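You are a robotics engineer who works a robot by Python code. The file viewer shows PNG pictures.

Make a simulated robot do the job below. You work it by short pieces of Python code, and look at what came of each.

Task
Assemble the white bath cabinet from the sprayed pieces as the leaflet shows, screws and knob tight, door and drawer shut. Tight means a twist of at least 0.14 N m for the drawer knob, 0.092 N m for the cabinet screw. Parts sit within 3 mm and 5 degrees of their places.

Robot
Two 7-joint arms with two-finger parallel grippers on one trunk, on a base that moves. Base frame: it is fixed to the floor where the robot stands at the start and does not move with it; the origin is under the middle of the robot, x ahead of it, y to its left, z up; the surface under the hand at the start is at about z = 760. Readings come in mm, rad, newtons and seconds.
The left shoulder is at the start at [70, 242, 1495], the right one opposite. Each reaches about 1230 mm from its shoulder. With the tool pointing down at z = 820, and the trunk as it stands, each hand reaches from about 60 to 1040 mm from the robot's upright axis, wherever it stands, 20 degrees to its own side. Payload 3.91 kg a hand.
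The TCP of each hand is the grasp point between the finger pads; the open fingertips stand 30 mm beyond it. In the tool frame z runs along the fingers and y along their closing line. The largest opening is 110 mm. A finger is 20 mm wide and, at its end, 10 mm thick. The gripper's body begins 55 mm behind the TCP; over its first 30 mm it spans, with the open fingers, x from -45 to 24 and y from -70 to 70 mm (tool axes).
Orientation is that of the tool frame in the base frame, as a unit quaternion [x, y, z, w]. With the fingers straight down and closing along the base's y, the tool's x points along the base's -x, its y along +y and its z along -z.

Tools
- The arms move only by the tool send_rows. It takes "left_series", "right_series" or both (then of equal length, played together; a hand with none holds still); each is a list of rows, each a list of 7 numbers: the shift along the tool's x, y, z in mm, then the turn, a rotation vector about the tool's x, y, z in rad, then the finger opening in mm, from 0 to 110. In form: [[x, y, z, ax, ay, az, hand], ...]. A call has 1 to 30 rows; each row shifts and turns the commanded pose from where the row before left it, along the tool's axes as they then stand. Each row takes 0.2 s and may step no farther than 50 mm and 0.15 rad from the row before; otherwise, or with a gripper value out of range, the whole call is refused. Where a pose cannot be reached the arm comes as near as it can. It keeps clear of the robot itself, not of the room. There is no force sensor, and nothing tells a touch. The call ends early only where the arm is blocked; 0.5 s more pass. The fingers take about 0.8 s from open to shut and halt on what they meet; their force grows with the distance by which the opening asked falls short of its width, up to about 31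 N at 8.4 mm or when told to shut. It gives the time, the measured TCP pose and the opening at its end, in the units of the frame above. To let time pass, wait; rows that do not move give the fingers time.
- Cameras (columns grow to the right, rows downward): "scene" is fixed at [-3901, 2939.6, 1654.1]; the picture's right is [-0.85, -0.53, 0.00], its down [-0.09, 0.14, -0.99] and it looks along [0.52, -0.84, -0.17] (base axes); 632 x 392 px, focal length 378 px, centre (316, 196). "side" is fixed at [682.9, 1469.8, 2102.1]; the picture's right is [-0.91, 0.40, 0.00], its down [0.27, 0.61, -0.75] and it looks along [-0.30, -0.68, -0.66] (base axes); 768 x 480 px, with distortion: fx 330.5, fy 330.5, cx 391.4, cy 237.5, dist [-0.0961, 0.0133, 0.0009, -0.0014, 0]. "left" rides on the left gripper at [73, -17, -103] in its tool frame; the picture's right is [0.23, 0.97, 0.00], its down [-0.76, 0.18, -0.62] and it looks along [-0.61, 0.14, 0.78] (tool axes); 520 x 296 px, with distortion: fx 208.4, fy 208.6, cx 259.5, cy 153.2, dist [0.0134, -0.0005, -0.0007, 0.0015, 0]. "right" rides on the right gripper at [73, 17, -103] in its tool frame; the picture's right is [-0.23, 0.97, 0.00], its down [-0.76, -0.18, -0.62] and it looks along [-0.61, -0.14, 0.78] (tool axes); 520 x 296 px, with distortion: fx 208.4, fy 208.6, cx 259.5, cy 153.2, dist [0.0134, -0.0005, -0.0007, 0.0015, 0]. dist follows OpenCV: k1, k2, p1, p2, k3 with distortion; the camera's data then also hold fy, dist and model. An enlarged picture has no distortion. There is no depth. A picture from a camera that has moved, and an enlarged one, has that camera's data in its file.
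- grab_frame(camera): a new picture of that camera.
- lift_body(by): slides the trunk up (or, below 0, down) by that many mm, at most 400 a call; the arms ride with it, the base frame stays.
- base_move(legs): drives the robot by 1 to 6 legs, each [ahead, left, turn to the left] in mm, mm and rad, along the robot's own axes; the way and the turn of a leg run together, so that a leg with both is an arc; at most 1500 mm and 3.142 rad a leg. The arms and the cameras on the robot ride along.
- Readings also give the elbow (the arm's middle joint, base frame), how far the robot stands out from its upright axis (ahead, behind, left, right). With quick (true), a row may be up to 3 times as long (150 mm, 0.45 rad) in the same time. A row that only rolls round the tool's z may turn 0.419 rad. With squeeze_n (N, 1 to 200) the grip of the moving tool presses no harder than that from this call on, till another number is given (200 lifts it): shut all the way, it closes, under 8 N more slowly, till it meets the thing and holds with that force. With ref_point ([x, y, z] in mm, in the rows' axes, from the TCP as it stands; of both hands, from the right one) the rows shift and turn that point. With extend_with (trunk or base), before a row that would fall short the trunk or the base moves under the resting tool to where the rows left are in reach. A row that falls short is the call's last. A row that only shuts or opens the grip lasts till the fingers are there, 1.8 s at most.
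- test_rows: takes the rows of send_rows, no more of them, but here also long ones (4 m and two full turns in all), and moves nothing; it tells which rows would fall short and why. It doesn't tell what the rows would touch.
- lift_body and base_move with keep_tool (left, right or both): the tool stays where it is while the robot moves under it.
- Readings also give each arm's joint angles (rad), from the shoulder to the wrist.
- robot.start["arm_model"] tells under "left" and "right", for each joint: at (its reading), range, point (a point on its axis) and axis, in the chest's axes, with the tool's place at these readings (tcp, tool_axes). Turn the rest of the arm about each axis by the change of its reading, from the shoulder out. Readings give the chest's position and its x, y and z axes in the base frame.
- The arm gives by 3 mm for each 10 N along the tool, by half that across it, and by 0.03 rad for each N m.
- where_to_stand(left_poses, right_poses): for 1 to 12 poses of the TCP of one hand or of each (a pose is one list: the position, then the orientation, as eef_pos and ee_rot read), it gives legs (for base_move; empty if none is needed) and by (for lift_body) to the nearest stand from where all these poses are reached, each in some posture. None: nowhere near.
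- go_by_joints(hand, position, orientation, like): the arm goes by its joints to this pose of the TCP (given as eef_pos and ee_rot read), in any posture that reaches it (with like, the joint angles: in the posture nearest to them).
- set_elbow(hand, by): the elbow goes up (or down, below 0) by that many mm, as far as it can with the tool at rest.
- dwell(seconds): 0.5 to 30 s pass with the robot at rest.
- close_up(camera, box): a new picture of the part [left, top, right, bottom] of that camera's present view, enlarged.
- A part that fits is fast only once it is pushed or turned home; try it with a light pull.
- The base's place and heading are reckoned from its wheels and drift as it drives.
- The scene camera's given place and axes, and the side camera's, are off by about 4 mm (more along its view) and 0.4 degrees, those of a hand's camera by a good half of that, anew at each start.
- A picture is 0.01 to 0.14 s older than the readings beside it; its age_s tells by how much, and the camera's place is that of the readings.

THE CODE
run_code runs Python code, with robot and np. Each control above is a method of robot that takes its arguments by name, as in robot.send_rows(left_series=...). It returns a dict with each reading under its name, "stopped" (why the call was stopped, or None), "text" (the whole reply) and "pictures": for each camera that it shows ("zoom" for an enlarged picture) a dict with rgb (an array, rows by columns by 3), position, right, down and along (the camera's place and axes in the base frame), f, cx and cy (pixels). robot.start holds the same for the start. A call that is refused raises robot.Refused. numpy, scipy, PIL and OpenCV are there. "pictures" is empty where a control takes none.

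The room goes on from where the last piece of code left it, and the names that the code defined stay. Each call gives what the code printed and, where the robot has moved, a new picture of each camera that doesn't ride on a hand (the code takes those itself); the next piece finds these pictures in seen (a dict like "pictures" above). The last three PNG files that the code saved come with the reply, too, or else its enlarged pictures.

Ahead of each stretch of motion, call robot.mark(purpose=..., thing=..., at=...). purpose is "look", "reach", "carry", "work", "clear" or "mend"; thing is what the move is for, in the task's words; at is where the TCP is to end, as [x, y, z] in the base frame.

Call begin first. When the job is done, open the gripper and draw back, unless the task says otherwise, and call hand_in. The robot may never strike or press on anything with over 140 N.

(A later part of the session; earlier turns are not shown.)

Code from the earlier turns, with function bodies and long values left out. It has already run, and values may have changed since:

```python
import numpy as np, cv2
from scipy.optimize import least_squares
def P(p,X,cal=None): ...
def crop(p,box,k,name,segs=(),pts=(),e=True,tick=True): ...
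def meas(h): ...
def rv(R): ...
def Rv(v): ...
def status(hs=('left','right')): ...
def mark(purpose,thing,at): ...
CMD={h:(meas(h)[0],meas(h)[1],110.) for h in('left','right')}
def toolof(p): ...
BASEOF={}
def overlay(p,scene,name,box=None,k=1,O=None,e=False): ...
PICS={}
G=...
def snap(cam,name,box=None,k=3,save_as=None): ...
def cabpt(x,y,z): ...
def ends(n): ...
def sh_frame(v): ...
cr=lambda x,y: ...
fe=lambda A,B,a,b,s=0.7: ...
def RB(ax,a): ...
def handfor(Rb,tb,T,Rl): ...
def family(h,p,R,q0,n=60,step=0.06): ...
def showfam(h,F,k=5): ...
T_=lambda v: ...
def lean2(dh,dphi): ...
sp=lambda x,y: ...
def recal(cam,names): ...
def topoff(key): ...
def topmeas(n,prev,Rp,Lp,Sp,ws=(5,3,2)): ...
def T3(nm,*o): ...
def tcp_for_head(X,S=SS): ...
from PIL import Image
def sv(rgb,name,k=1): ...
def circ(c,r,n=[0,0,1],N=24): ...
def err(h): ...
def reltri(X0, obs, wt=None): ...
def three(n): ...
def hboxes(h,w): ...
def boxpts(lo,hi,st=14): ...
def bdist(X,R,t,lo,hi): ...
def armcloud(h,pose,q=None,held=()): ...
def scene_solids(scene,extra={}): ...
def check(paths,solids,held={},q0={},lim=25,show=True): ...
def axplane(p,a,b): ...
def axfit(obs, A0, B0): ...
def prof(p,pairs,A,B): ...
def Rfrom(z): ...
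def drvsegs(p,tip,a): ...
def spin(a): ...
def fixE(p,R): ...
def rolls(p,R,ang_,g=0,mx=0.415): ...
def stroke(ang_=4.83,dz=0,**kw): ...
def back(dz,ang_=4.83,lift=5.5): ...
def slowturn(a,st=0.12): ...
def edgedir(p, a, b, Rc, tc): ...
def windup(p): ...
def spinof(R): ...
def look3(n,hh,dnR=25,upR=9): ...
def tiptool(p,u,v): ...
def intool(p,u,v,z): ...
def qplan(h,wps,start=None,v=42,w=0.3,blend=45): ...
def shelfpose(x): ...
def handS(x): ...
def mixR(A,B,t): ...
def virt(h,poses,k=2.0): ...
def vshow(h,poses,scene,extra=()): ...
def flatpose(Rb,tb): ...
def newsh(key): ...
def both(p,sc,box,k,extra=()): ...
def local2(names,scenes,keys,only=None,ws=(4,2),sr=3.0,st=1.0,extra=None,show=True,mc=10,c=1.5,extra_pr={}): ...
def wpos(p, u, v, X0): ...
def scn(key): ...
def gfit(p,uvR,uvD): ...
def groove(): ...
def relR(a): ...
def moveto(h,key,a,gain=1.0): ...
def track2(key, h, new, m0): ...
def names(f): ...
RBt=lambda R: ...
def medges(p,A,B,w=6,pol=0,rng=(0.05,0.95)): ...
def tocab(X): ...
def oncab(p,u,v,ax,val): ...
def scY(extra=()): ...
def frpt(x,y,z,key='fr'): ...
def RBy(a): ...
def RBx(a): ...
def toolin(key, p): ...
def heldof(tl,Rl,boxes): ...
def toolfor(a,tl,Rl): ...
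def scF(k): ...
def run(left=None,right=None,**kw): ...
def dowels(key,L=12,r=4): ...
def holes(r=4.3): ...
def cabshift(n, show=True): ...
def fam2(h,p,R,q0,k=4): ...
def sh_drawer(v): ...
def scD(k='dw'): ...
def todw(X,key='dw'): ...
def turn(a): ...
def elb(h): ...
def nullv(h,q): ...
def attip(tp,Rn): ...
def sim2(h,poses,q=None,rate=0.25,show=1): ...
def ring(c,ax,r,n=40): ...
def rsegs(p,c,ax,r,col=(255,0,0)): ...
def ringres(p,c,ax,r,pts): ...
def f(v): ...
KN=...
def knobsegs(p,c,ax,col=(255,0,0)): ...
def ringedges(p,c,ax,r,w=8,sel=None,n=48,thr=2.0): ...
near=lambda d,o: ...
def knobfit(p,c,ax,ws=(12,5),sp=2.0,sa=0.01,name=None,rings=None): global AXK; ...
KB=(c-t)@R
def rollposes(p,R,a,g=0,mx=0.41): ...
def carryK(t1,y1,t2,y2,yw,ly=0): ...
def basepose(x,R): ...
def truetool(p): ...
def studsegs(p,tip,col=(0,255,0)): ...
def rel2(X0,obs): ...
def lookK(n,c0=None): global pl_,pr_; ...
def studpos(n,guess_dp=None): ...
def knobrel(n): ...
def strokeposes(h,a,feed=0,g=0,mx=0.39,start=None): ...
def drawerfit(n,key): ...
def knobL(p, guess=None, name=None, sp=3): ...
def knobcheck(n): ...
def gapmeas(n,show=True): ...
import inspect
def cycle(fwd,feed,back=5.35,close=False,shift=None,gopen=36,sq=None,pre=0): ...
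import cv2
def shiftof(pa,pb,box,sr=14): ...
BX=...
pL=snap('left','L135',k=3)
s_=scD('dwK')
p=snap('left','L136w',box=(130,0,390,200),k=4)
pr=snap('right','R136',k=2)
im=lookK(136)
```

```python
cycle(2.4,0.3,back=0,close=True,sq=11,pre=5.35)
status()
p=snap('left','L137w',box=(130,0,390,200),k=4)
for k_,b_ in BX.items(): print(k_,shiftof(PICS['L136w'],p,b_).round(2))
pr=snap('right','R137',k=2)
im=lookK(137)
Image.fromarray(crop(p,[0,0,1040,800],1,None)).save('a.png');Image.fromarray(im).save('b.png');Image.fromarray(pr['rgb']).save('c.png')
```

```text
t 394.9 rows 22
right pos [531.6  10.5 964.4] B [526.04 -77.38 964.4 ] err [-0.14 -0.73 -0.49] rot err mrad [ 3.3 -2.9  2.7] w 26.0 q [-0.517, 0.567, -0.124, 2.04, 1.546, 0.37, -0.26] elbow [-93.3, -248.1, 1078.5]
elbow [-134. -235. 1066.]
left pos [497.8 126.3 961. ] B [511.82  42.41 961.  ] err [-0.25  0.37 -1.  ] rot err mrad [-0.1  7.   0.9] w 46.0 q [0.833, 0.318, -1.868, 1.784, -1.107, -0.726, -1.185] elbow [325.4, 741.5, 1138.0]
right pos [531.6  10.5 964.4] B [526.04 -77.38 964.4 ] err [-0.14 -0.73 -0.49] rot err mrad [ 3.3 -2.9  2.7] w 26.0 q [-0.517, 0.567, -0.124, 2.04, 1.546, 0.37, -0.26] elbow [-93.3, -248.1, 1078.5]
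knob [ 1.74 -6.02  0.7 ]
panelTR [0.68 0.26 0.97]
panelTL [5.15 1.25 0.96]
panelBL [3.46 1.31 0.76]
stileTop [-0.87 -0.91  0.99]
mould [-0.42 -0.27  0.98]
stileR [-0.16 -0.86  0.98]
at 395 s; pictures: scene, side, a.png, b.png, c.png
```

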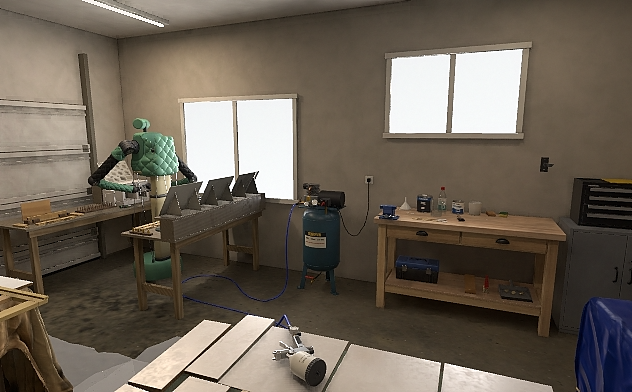

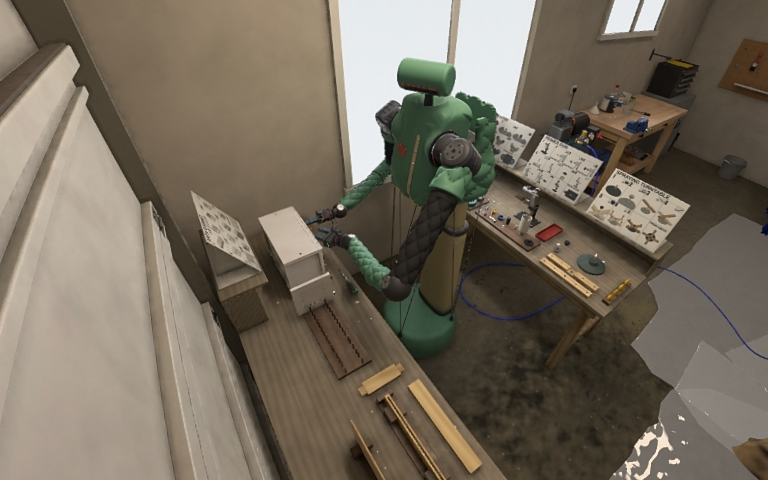

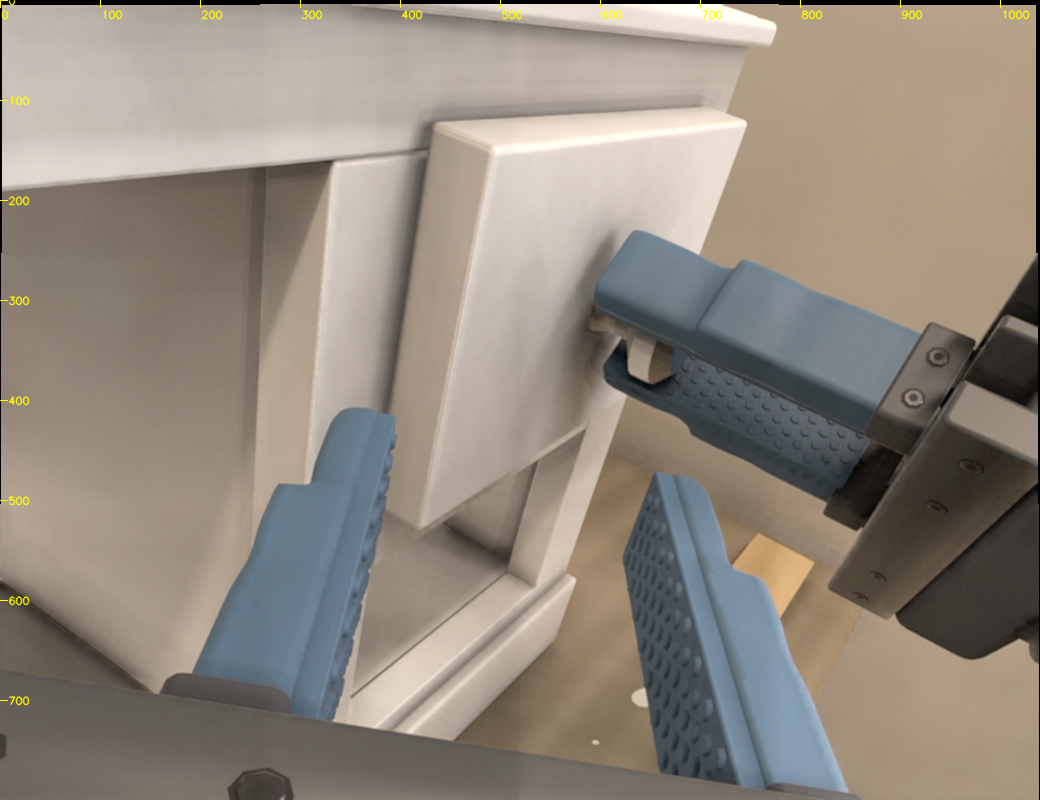

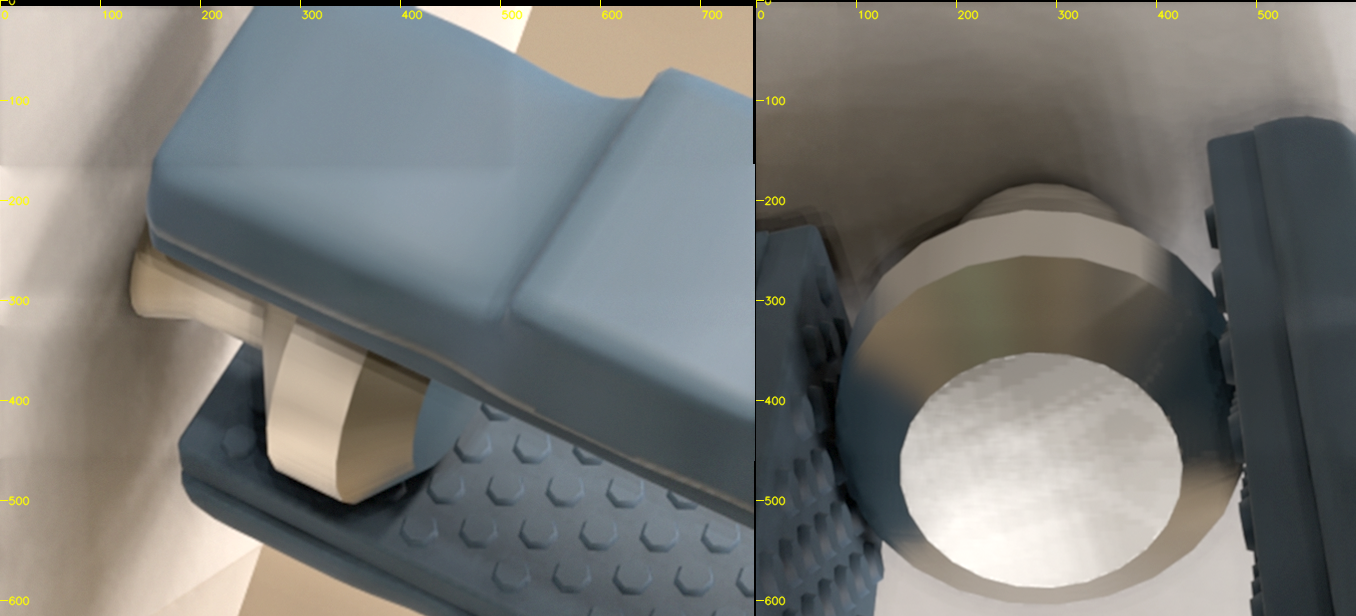

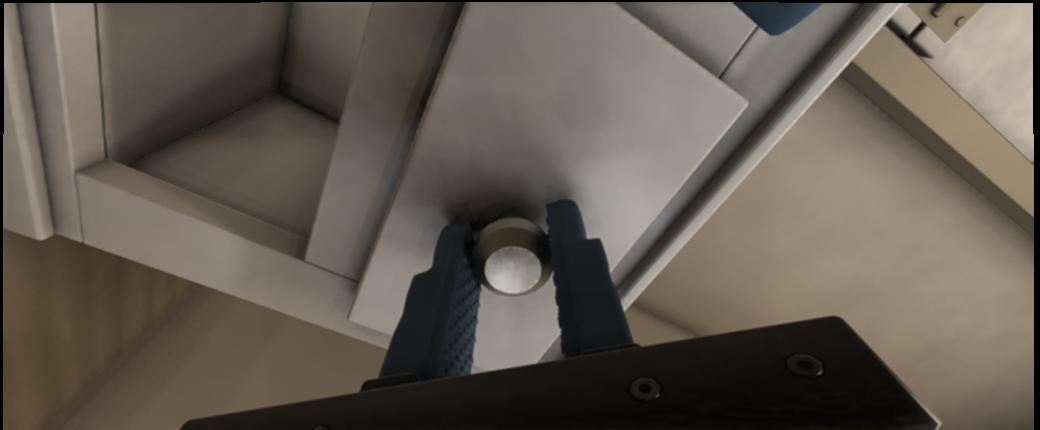

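```python
from scipy.ndimage import map_coordinates
def facet(p,N=None,show=False):
    t,R=toolof(p);c,ax=knobfit(p,t+R@KB,-R[:,2],ws=(20,8,4),sp=2,sa=0.005)
    g=cv2.GaussianBlur(p['rgb'].astype(np.float32),(0,0),1.0)
    u=R[:,0]-ax*(R[:,0]@ax);u/=np.linalg.norm(u);v=np.cross(-ax,u)
    th=np.linspace(0,2*np.pi,720,endpoint=False);out=[]
    for h,r in((KN['H'],KN['rt']),(KN['h1'],KN['R'])):
        rr=r+np.linspace(-0.5,0.5,41)
        X=c+ax*h+(np.cos(th)[:,None,None]*u+np.sin(th)[:,None,None]*v)*rr[None,:,None]
        uv=P(p,X.reshape(-1,3));I=np.stack([map_coordinates(g[...,j],[uv[:,1],uv[:,0]],order=1) for j in range(3)],-1).reshape(720,41,3)
        D=np.linalg.norm(np.gradient(I,axis=1),axis=2);m=D.max(1);W=np.clip(D-0.6*m[:,None],0,None);e=(W*rr).sum(1)/(W.sum(1)+1e-9)
        from scipy.ndimage import gaussian_filter1d as gf
        w=np.clip(m/np.percentile(m,60),0,1)**2;e=e-gf(e*w,20,mode='wrap')/gf(w,20,mode='wrap');e=np.clip(e,-0.1,0.1)
        sp=np.array([(w*e*np.exp(-1j*n*th)).sum()/w.sum()*2 for n in range(12,50)])
        n=N or 12+np.abs(sp).argmax();z=sp[n-12];out.append((int(n),round(float(abs(z)),3),round(float(-np.angle(z)/n*1000),1)))
    return out,((c+ax*19-t)@R).round(2)
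for n in (131,132,133,134,135,136,137): print(n,facet(PICS['R%dk'%n]))
```

```text
131 ([(24, 0.025, 79.0), (24, 0.046, 83.6)], array([ 0.27, -0.17, 18.5 ]))
132 ([(24, 0.026, -75.7), (24, 0.045, -73.8)], array([-0.39, -0.66, 18.76]))
133 ([(24, 0.026, -10.5), (24, 0.036, -4.6)], array([ 0.33, -0.95, 19.18]))
134 ([(24, 0.026, -9.6), (24, 0.037, -4.2)], array([ 0.36, -0.94, 19.14]))
135 ([(24, 0.024, -10.5), (24, 0.044, -12.3)], array([ 0.91,  0.04, 17.9 ]))
136 ([(24, 0.031, -29.7), (24, 0.039, -32.4)], array([ 0.61, -0.23, 18.05]))
137 ([(12, 0.049, -87.3), (25, 0.03, -81.5)], array([-1.15, -0.69, 22.18]))
at 395 s; pictures: none, as the robot has not moved
```

```python
KB0=KB.copy();print(KB)
def facet(p,N=24,k0=(-0.3,0,18.0),name=None):
    t,R=toolof(p);c,ax=knobfit(p,t+R@(np.array(k0)+[0,0,19]),-R[:,2],ws=(14,7,4),sp=1,sa=0.003,name=name)
    g=cv2.GaussianBlur(p['rgb'].astype(np.float32),(0,0),1.0)
    u=R[:,0]-ax*(R[:,0]@ax);u/=np.linalg.norm(u);v=np.cross(-ax,u)
    th=np.linspace(0,2*np.pi,720,endpoint=False);out=[]
    from scipy.ndimage import gaussian_filter1d as gf
    for h,r in((KN['H'],KN['rt']),(KN['h1'],KN['R'])):
        rr=r+np.linspace(-0.5,0.5,41)
        X=c+ax*h+(np.cos(th)[:,None,None]*u+np.sin(th)[:,None,None]*v)*rr[None,:,None]
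        uv=P(p,X.reshape(-1,3));I=np.stack([map_coordinates(g[...,j],[uv[:,1],uv[:,0]],order=1) for j in range(3)],-1).reshape(720,41,3)
        D=np.linalg.norm(np.gradient(I,axis=1),axis=2);m=D.max(1);W=np.clip(D-0.6*m[:,None],0,None);e=(W*rr).sum(1)/(W.sum(1)+1e-9)
        w=np.clip(m/np.percentile(m,60),0,1)**2;e=e-gf(e*w,20,mode='wrap')/gf(w,20,mode='wrap');e=np.clip(e,-0.1,0.1)
        z=(w*e*np.exp(-1j*N*th)).sum()/w.sum()*2;out.append((round(float(abs(z)),3),round(float(-np.angle(z)/N*1000),1)))
    return out,((c+ax*19-t)@R).round(2)
print(facet(PICS['R136k'],k0=(0.6,-0.2,18)))
print(facet(PICS['R137k'],k0=(-0.5,0,17.5),name='a.png'))
```

```text
[ 0.69 -0.1  38.72]
([(0.031, -29.4), (0.039, -32.1)], array([ 0.67, -0.22, 17.98]))
([(0.029, -109.7), (0.035, -110.2)], array([-0.22, -0.26, 17.31]))
at 395 s; pictures: a.png
```

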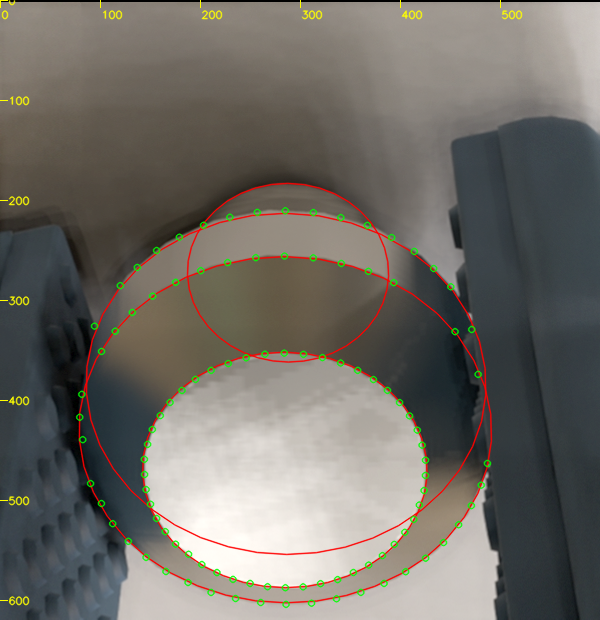

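```python
def step(a,n,feed=0.1,sq=None,k0=(-0.2,-0.2,17.4)):
    pl=strokeposes('right',a,feed,0,0.39);mark('work','drawer knob',pl[-1][0])
    run(right=pl,**({} if sq is None else dict(squeeze_n=sq)))
    p=snap('left','L%dw'%n,box=(130,0,390,200),k=4)
    print({k_:shiftof(PICS['L136w'],p,b_).round(2)[:2].tolist() for k_,b_ in BX.items()})
    snap('right','R%d'%n,k=2);im=lookK(n);print(facet(PICS['R%dk'%n],k0=k0))
    Image.fromarray(im).save('b.png')
step(0.92,138)
```

```text
t 396.1 rows 3
right pos [531.1  10.7 964.8] B [525.58 -77.1  964.8 ] err [-0.73 -0.55 -0.09] rot err mrad [5.8 0.8 1.7] w 26.1 q [-0.518, 0.565, -0.122, 2.042, 1.555, 0.368, 0.654] elbow [-93.5, -245.3, 1077.0]
{'knob': [3.89, 2.17], 'panelTR': [1.12, 0.37], 'panelTL': [8.43, 2.19], 'panelBL': [6.15, 3.94], 'stileTop': [0.09, -1.13], 'mould': [-0.17, -0.57], 'stileR': [-0.14, -0.43]}
([(0.041, 53.2), (0.045, 58.5)], array([-0.2 , -0.3 , 17.39]))
at 396 s; pictures: scene, side, b.png
```

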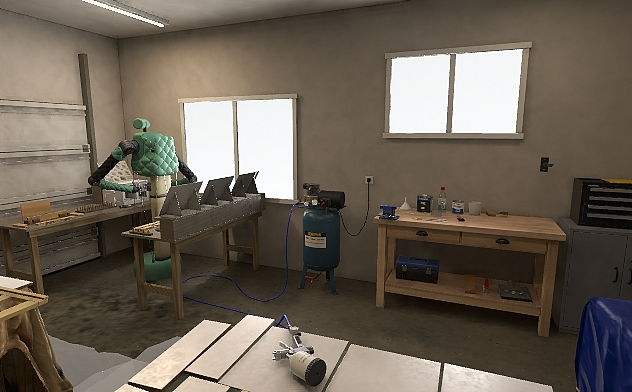

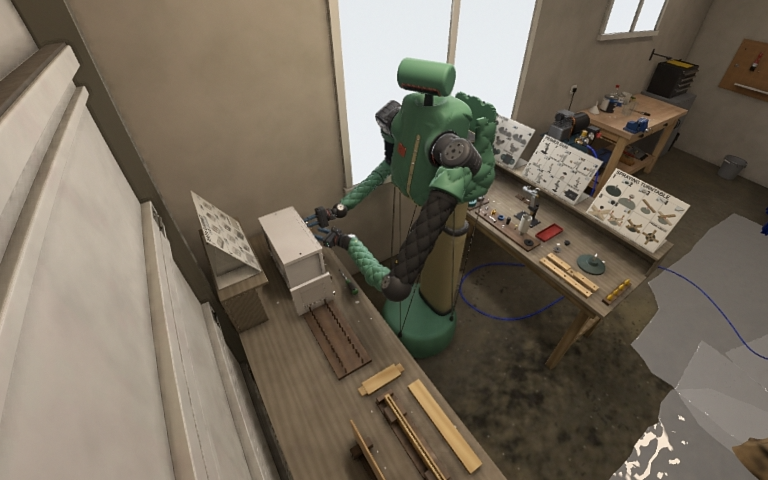

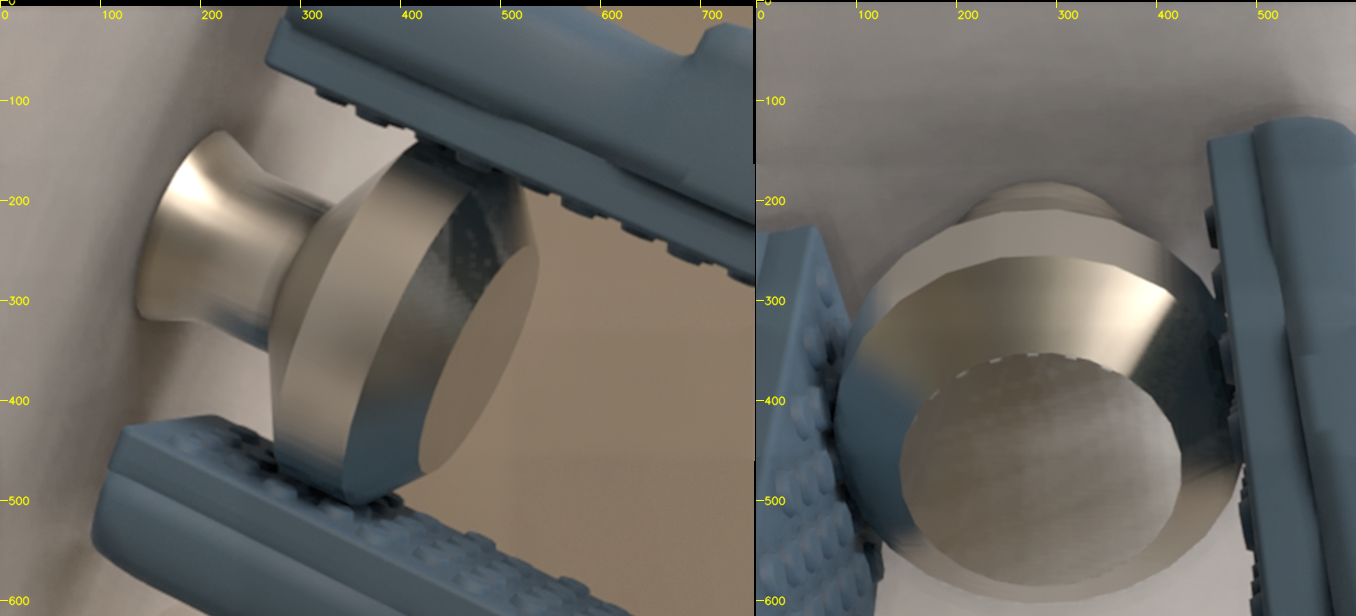

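```python
def wind(h='right'):
    p,R,_=CMD[h];m=meas(h);return np.round(rv(R.T@m[1])*1000,1)
print(wind())
step(0.17,139,feed=0.3)
print(wind())
```

```text
[0.1 1.7 5.8]
t 396.8 rows 2
right pos [531.5  10.7 964.7] B [525.98 -77.17 964.7 ] err [-0.63 -0.6  -0.19] rot err mrad [-1.6 -4.9  2.9] w 26.1 q [-0.517, 0.569, -0.126, 2.04, 1.539, 0.374, 0.833] elbow [-91.5, -244.0, 1077.2]
{'knob': [2.6, 2.23], 'panelTR': [-0.08, 1.02], 'panelTL': [5.82, 2.9], 'panelBL': [4.3, 4.01], 'stileTop': [-0.99, -0.13], 'mould': [-0.98, 0.15], 'stileR': [-0.56, 0.35]}
([(0.04, -105.4), (0.028, -124.2)], array([-0.13, -0.31, 17.35]))
[-3.3  4.3 -2.4]
at 397 s; pictures: scene, side, b.png
```

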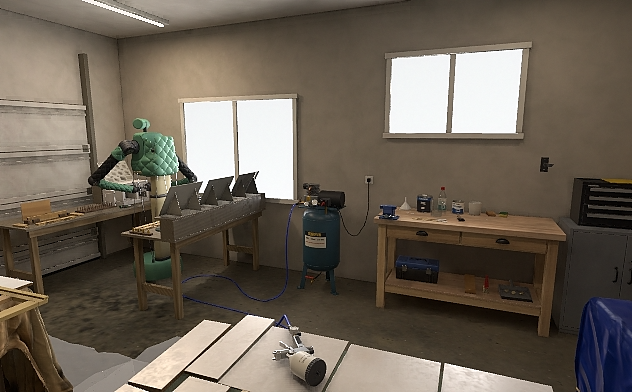

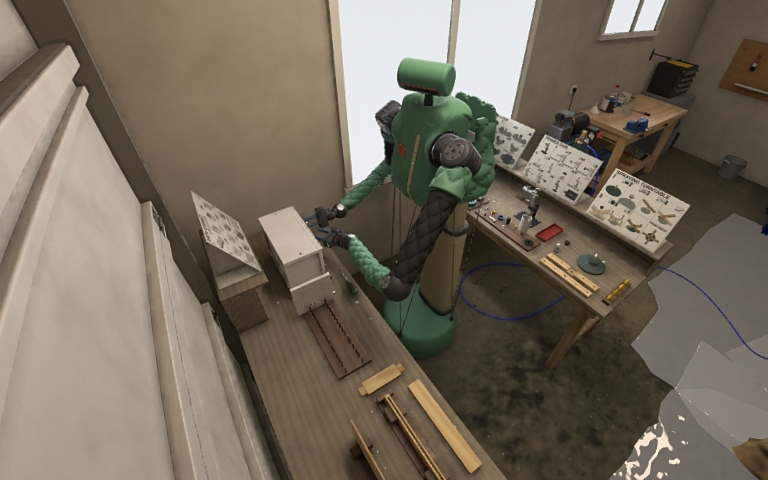

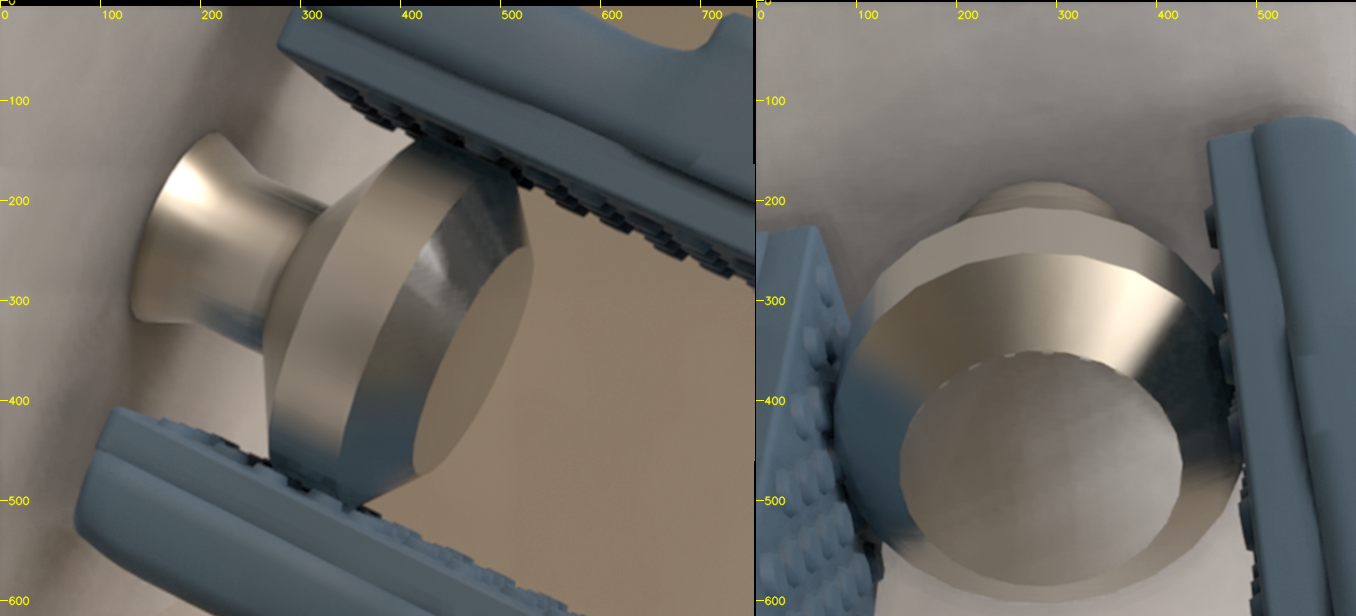

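```python
step(0.36,140,feed=1.8,sq=16)
print(wind())
snap('right','R140b',k=3)
```

```text
t 397.5 rows 2
right pos [534.2  10.1 964.5] B [528.54 -78.21 964.5 ] err [ 0.3  -1.51 -0.39] rot err mrad [ 2.2 -1.5  0.5] w 25.9 q [-0.513, 0.564, -0.122, 2.04, 1.559, 0.367, 1.176] elbow [-94.5, -244.4, 1077.8]
{'knob': [-1.69, -18.84], 'panelTR': [-1.58, -0.33], 'panelTL': [-2.49, -5.48], 'panelBL': [-2.98, -1.94], 'stileTop': [-0.22, -0.91], 'mould': [0.2, -0.42], 'stileR': [-0.19, -0.36]}
([(0.032, 116.1), (0.042, 113.1)], array([ 0.43, -0.34, 16.98]))
[-1.   1.6  1.9]
at 397 s; pictures: scene, side, b.png
```

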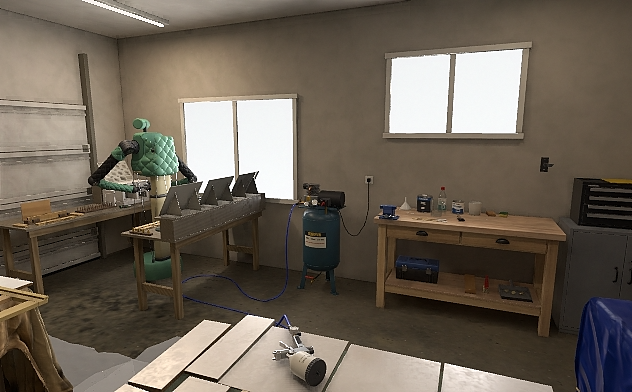

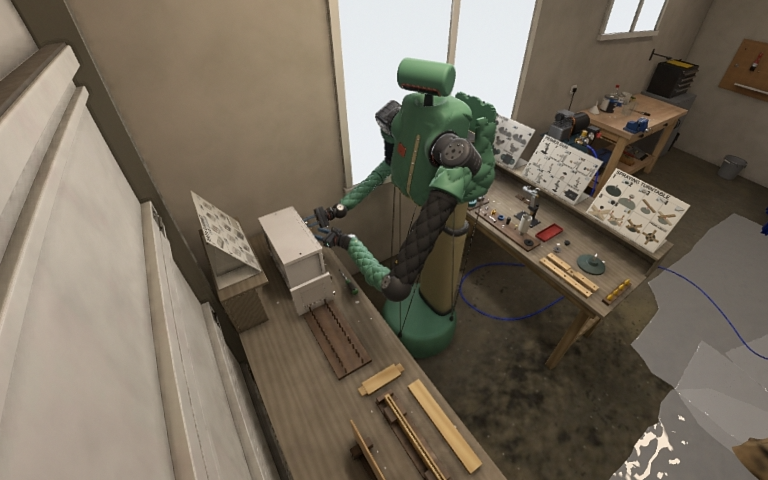

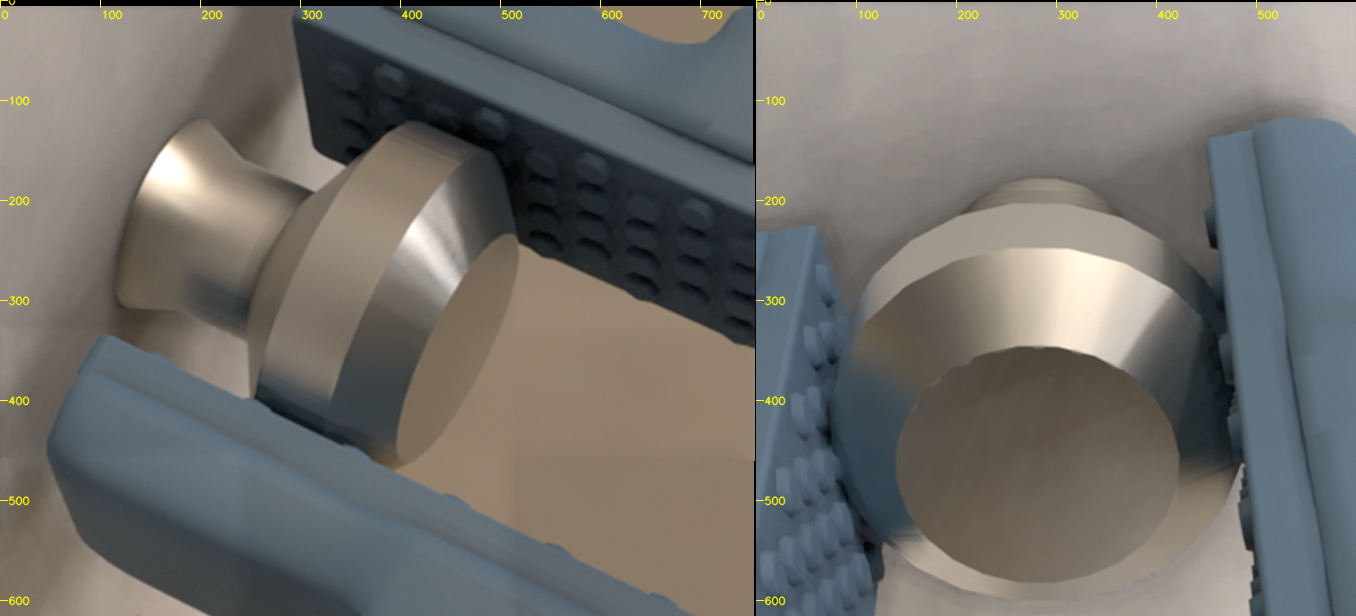

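```python
snap('left','L140b',k=3)
p,R,g=CMD['right'];mark('clear','drawer knob',p)
run(right=[(p,R,44)])
snap('right','R141b',k=3);snap('left','L141b',k=3)
p=snap('left','L141w',box=(130,0,390,200),k=4)
print({k_:shiftof(PICS['L136w'],p,b_).round(2)[:2].tolist() for k_,b_ in BX.items()})
im=lookK(141);print(facet(PICS['R141k'],k0=(0.4,-0.3,17)));print(wind())
Image.fromarray(im).save('b.png')
Image.fromarray(np.vstack([PICS['R140b']['rgb'][:650],PICS['R141b']['rgb'][:650]])).save('a.png')
```

```text
t 398.1 rows 1
right pos [534.2  10.  964.4] B [528.52 -78.31 964.4 ] err [ 0.3  -1.61 -0.49] rot err mrad [5.1 1.3 2.5] w 43.6 q [-0.513, 0.564, -0.122, 2.04, 1.562, 0.365, 1.175] elbow [-94.5, -244.4, 1077.8]
{'knob': [-2.08, -0.46], 'panelTR': [-1.53, -0.22], 'panelTL': [-3.68, -0.63], 'panelBL': [-1.93, 0.13], 'stileTop': [0.84, -0.84], 'mould': [0.6, -0.2], 'stileR': [0.13, -0.08]}
([(0.032, 102.1), (0.048, 106.3)], array([ 0.64, -1.09, 16.32]))
[1.9 1.6 5.2]
at 398 s; pictures: scene, side, b.png, a.png
```

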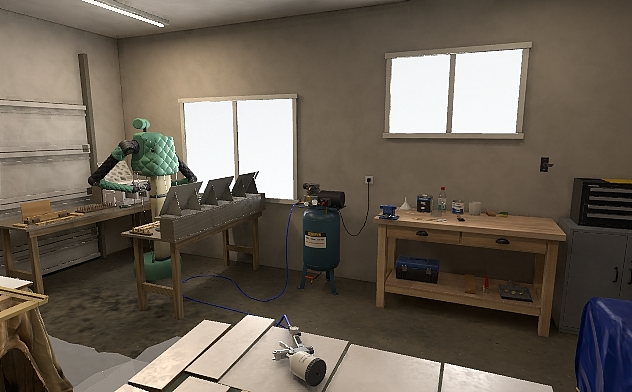

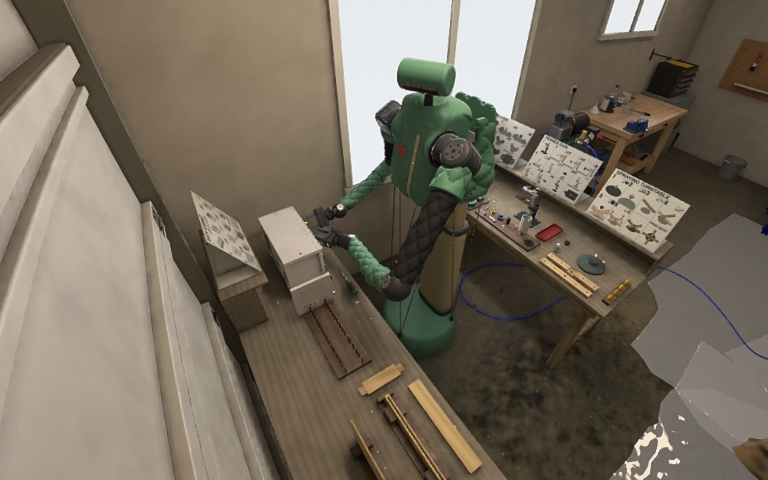

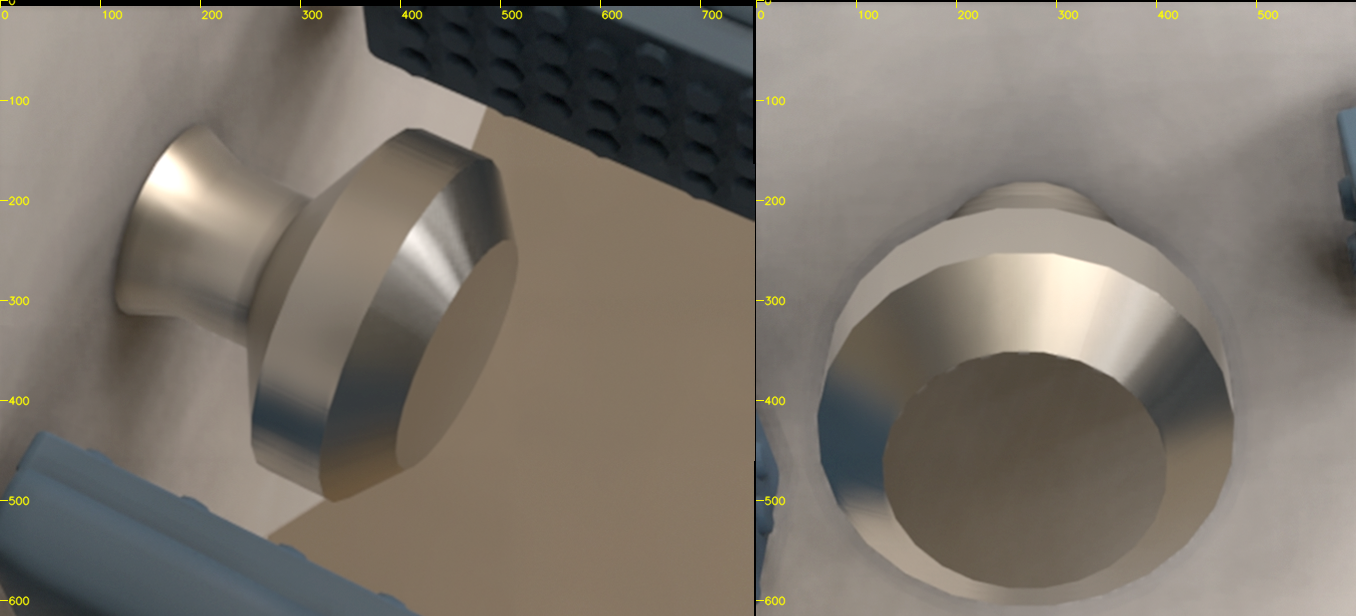

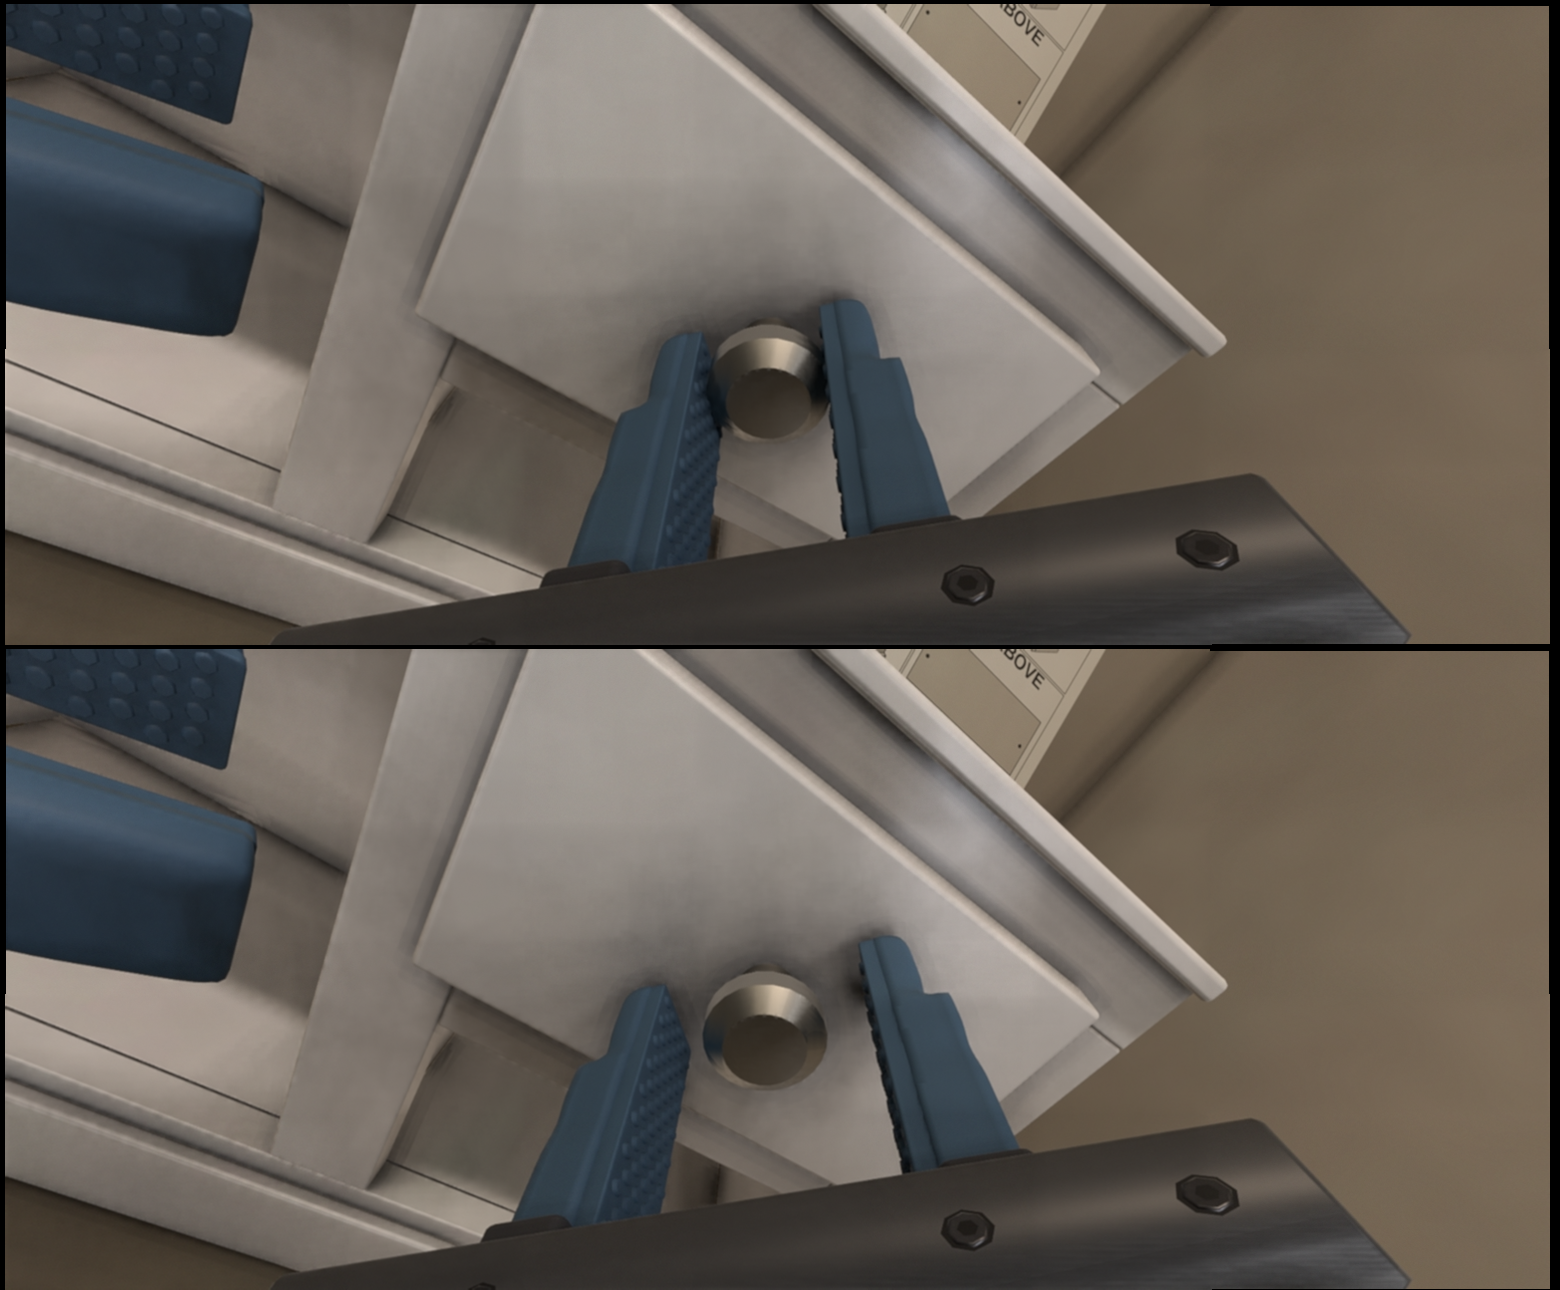

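```python
pa,pb=PICS['R140b'],PICS['R141b']
# static patches with a known 3D place (cab x of the face they lie on)
patches=[((1180,310,1240,370),-23.6),((1095,375,1140,420),-16.4),((255,450,300,520),-16.4),((350,510,410,550),-16.4),((985,10,1060,60),None),((1000,85,1040,125),None),((15,50,90,100),'skip')]
obs=[]
for b,x in patches:
    if x=='skip': continue
    s=shiftof(pa,pb,b,sr=8);c=np.array([(b[0]+b[2])/2,(b[1]+b[3])/2]);X=oncab(pa,c[0],c[1],0,x if x is not None else 280);print(b,s.round(2),np.round(X,1));obs.append((cabpt(*X),c,c+s[:2]))
t,R=toolof(pa)
def F(x):
    Rm=R@Rv(x[3:])@R.T;o=[]
    for X,c,c2 in obs:
        Y=t+Rm.T@(X-t-R@x[:3]);o+=list((P(pa,np.array([Y]))[0]-P(pa,np.array([X]))[0]-(c2-c))/0.3)
    return np.r_[o,x[:3]/1,x[3:5]/0.003]
s=least_squares(F,np.zeros(6),x_scale=[1,1,1,.003,.003,.003]);J=s.jac;print(s.x[:3].round(2),(s.x[3:]*1000).round(1),'sd',(np.sqrt(np.diag(np.linalg.inv(J.T@J)))*[1,1,1,1e3,1e3,1e3]).round(2),s.fun.round(1))
```

```text
(1180, 310, 1240, 370) [ 1.16 -0.42  0.98] [ -23.6 -193.1  216.7]
(1095, 375, 1140, 420) [ 0.43 -0.41  0.96] [ -16.4 -195.2  191.1]
(255, 450, 300, 520) [-1.03  1.    0.98] [-16.4  -4.9  14.7]
(350, 510, 410, 550) [-0.71  0.89  0.98] [-16.4 -36.8  12.6]
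(985, 10, 1060, 60) [ 0.2  -1.73  0.97] [ 280.  -197.2  270.3]
(1000, 85, 1040, 125) [ 0.08 -0.75  0.97] [ 280.  -224.5  244.8]
[-0.21  0.12  0.47] [ 0.1 -0.9  1.6] sd [0.08 0.12 0.06 0.53 0.57 0.6 ] [-0.6 -0.3  0.7  0.5  0.  -0.  -0.1 -0.1 -0.3  1.2  0.3 -1.4 -0.2  0.1  0.5  0.  -0.3]
at 398 s; pictures: none, as the robot has not moved
```

```python
p,R,g=CMD['right'];p=p+R@np.array([0.3,-0.6,0]);mark('work','drawer knob',p)
run(right=[(p,R,34),(p,R,0)],squeeze_n=18)
lookK(142);print(facet(PICS['R142k'],k0=(0.3,-0.3,16.4)))
step(0.2,143,feed=0.0,k0=(0.3,-0.3,16.4));snap('right','R143b',k=3);print(wind())
```

```text
t 399.5 rows 2
right pos [534.1  10.5 964.2] B [528.51 -77.8  964.2 ] err [ 0.31 -1.72 -0.44] rot err mrad [3.1 3.  3.3] w 25.5 q [-0.513, 0.562, -0.12, 2.04, 1.566, 0.363, 1.169] elbow [-93.9, -244.0, 1078.0]
([(0.032, 105.2), (0.022, 84.2)], array([ 0.02, -0.35, 16.48]))
t 400.3 rows 2
right pos [532.9  10.3 963.8] B [527.29 -77.8  963.8 ] err [-0.89 -1.92 -0.84] rot err mrad [-6.8 -5.4  2.2] w 25.6 q [-0.513, 0.569, -0.126, 2.04, 1.553, 0.372, 1.372] elbow [-94.4, -246.4, 1075.0]
{'knob': [3.52, -13.86], 'panelTR': [-1.61, 0.09], 'panelTL': [0.09, -0.64], 'panelBL': [-1.03, 0.02], 'stileTop': [-0.31, -0.86], 'mould': [0.05, -0.33], 'stileR': [-0.22, -0.41]}
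([(0.03, -33.5), (0.025, -32.7)], array([ 0.72, -0.26, 16.36]))
[-0.8  4.6 -7.6]
at 400 s; pictures: scene, side, b.png
```

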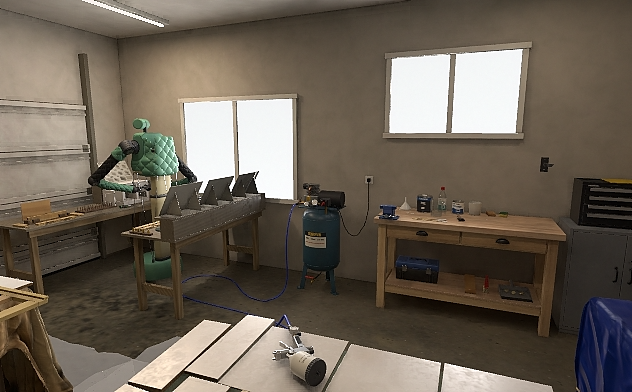

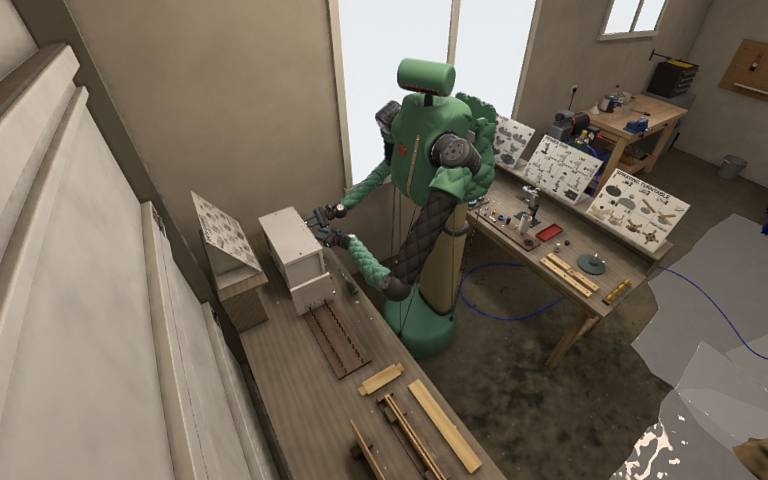

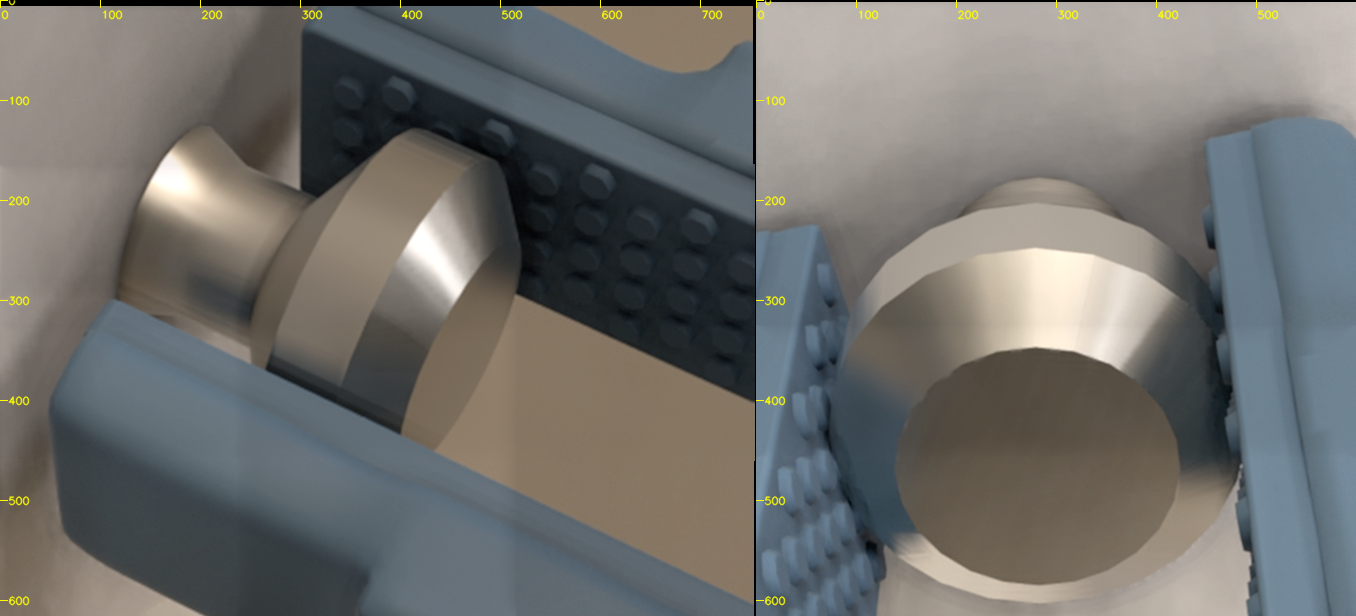

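```python
p,R,g=CMD['right'];mark('clear','drawer knob',p)
run(right=[(p,R,46)])
snap('right','R144b',k=3)
p=snap('left','L144w',box=(130,0,390,200),k=4)
print({k_:shiftof(PICS['L136w'],p,b_).round(2)[:2].tolist() for k_,b_ in BX.items()})
im=lookK(144);print(facet(PICS['R144k'],k0=(0.4,-0.3,16.4)));print(wind())
Image.fromarray(np.vstack([PICS['R143b']['rgb'][:650],PICS['R144b']['rgb'][:650]])).save('a.png')
```

```text
t 401.1 rows 1
right pos [533.9  11.3 963.3] B [528.44 -76.97 963.3 ] err [ 0.11 -0.92 -1.34] rot err mrad [ 0.3  0.2 -1. ] w 45.8 q [-0.513, 0.565, -0.122, 2.042, 1.573, 0.365, 1.361] elbow [-94.5, -247.0, 1076.7]
{'knob': [-1.35, -0.9], 'panelTR': [-2.04, -0.95], 'panelTL': [-1.33, -0.78], 'panelBL': [-1.08, -0.07], 'stileTop': [0.36, -1.02], 'mould': [0.25, -0.76], 'stileR': [0.05, -0.33]}
([(0.03, -48.0), (0.046, -46.8)], array([ 0.35, -0.49, 15.96]))
[-0.7 -0.7  0.4]
at 401 s; pictures: scene, side, a.png
```

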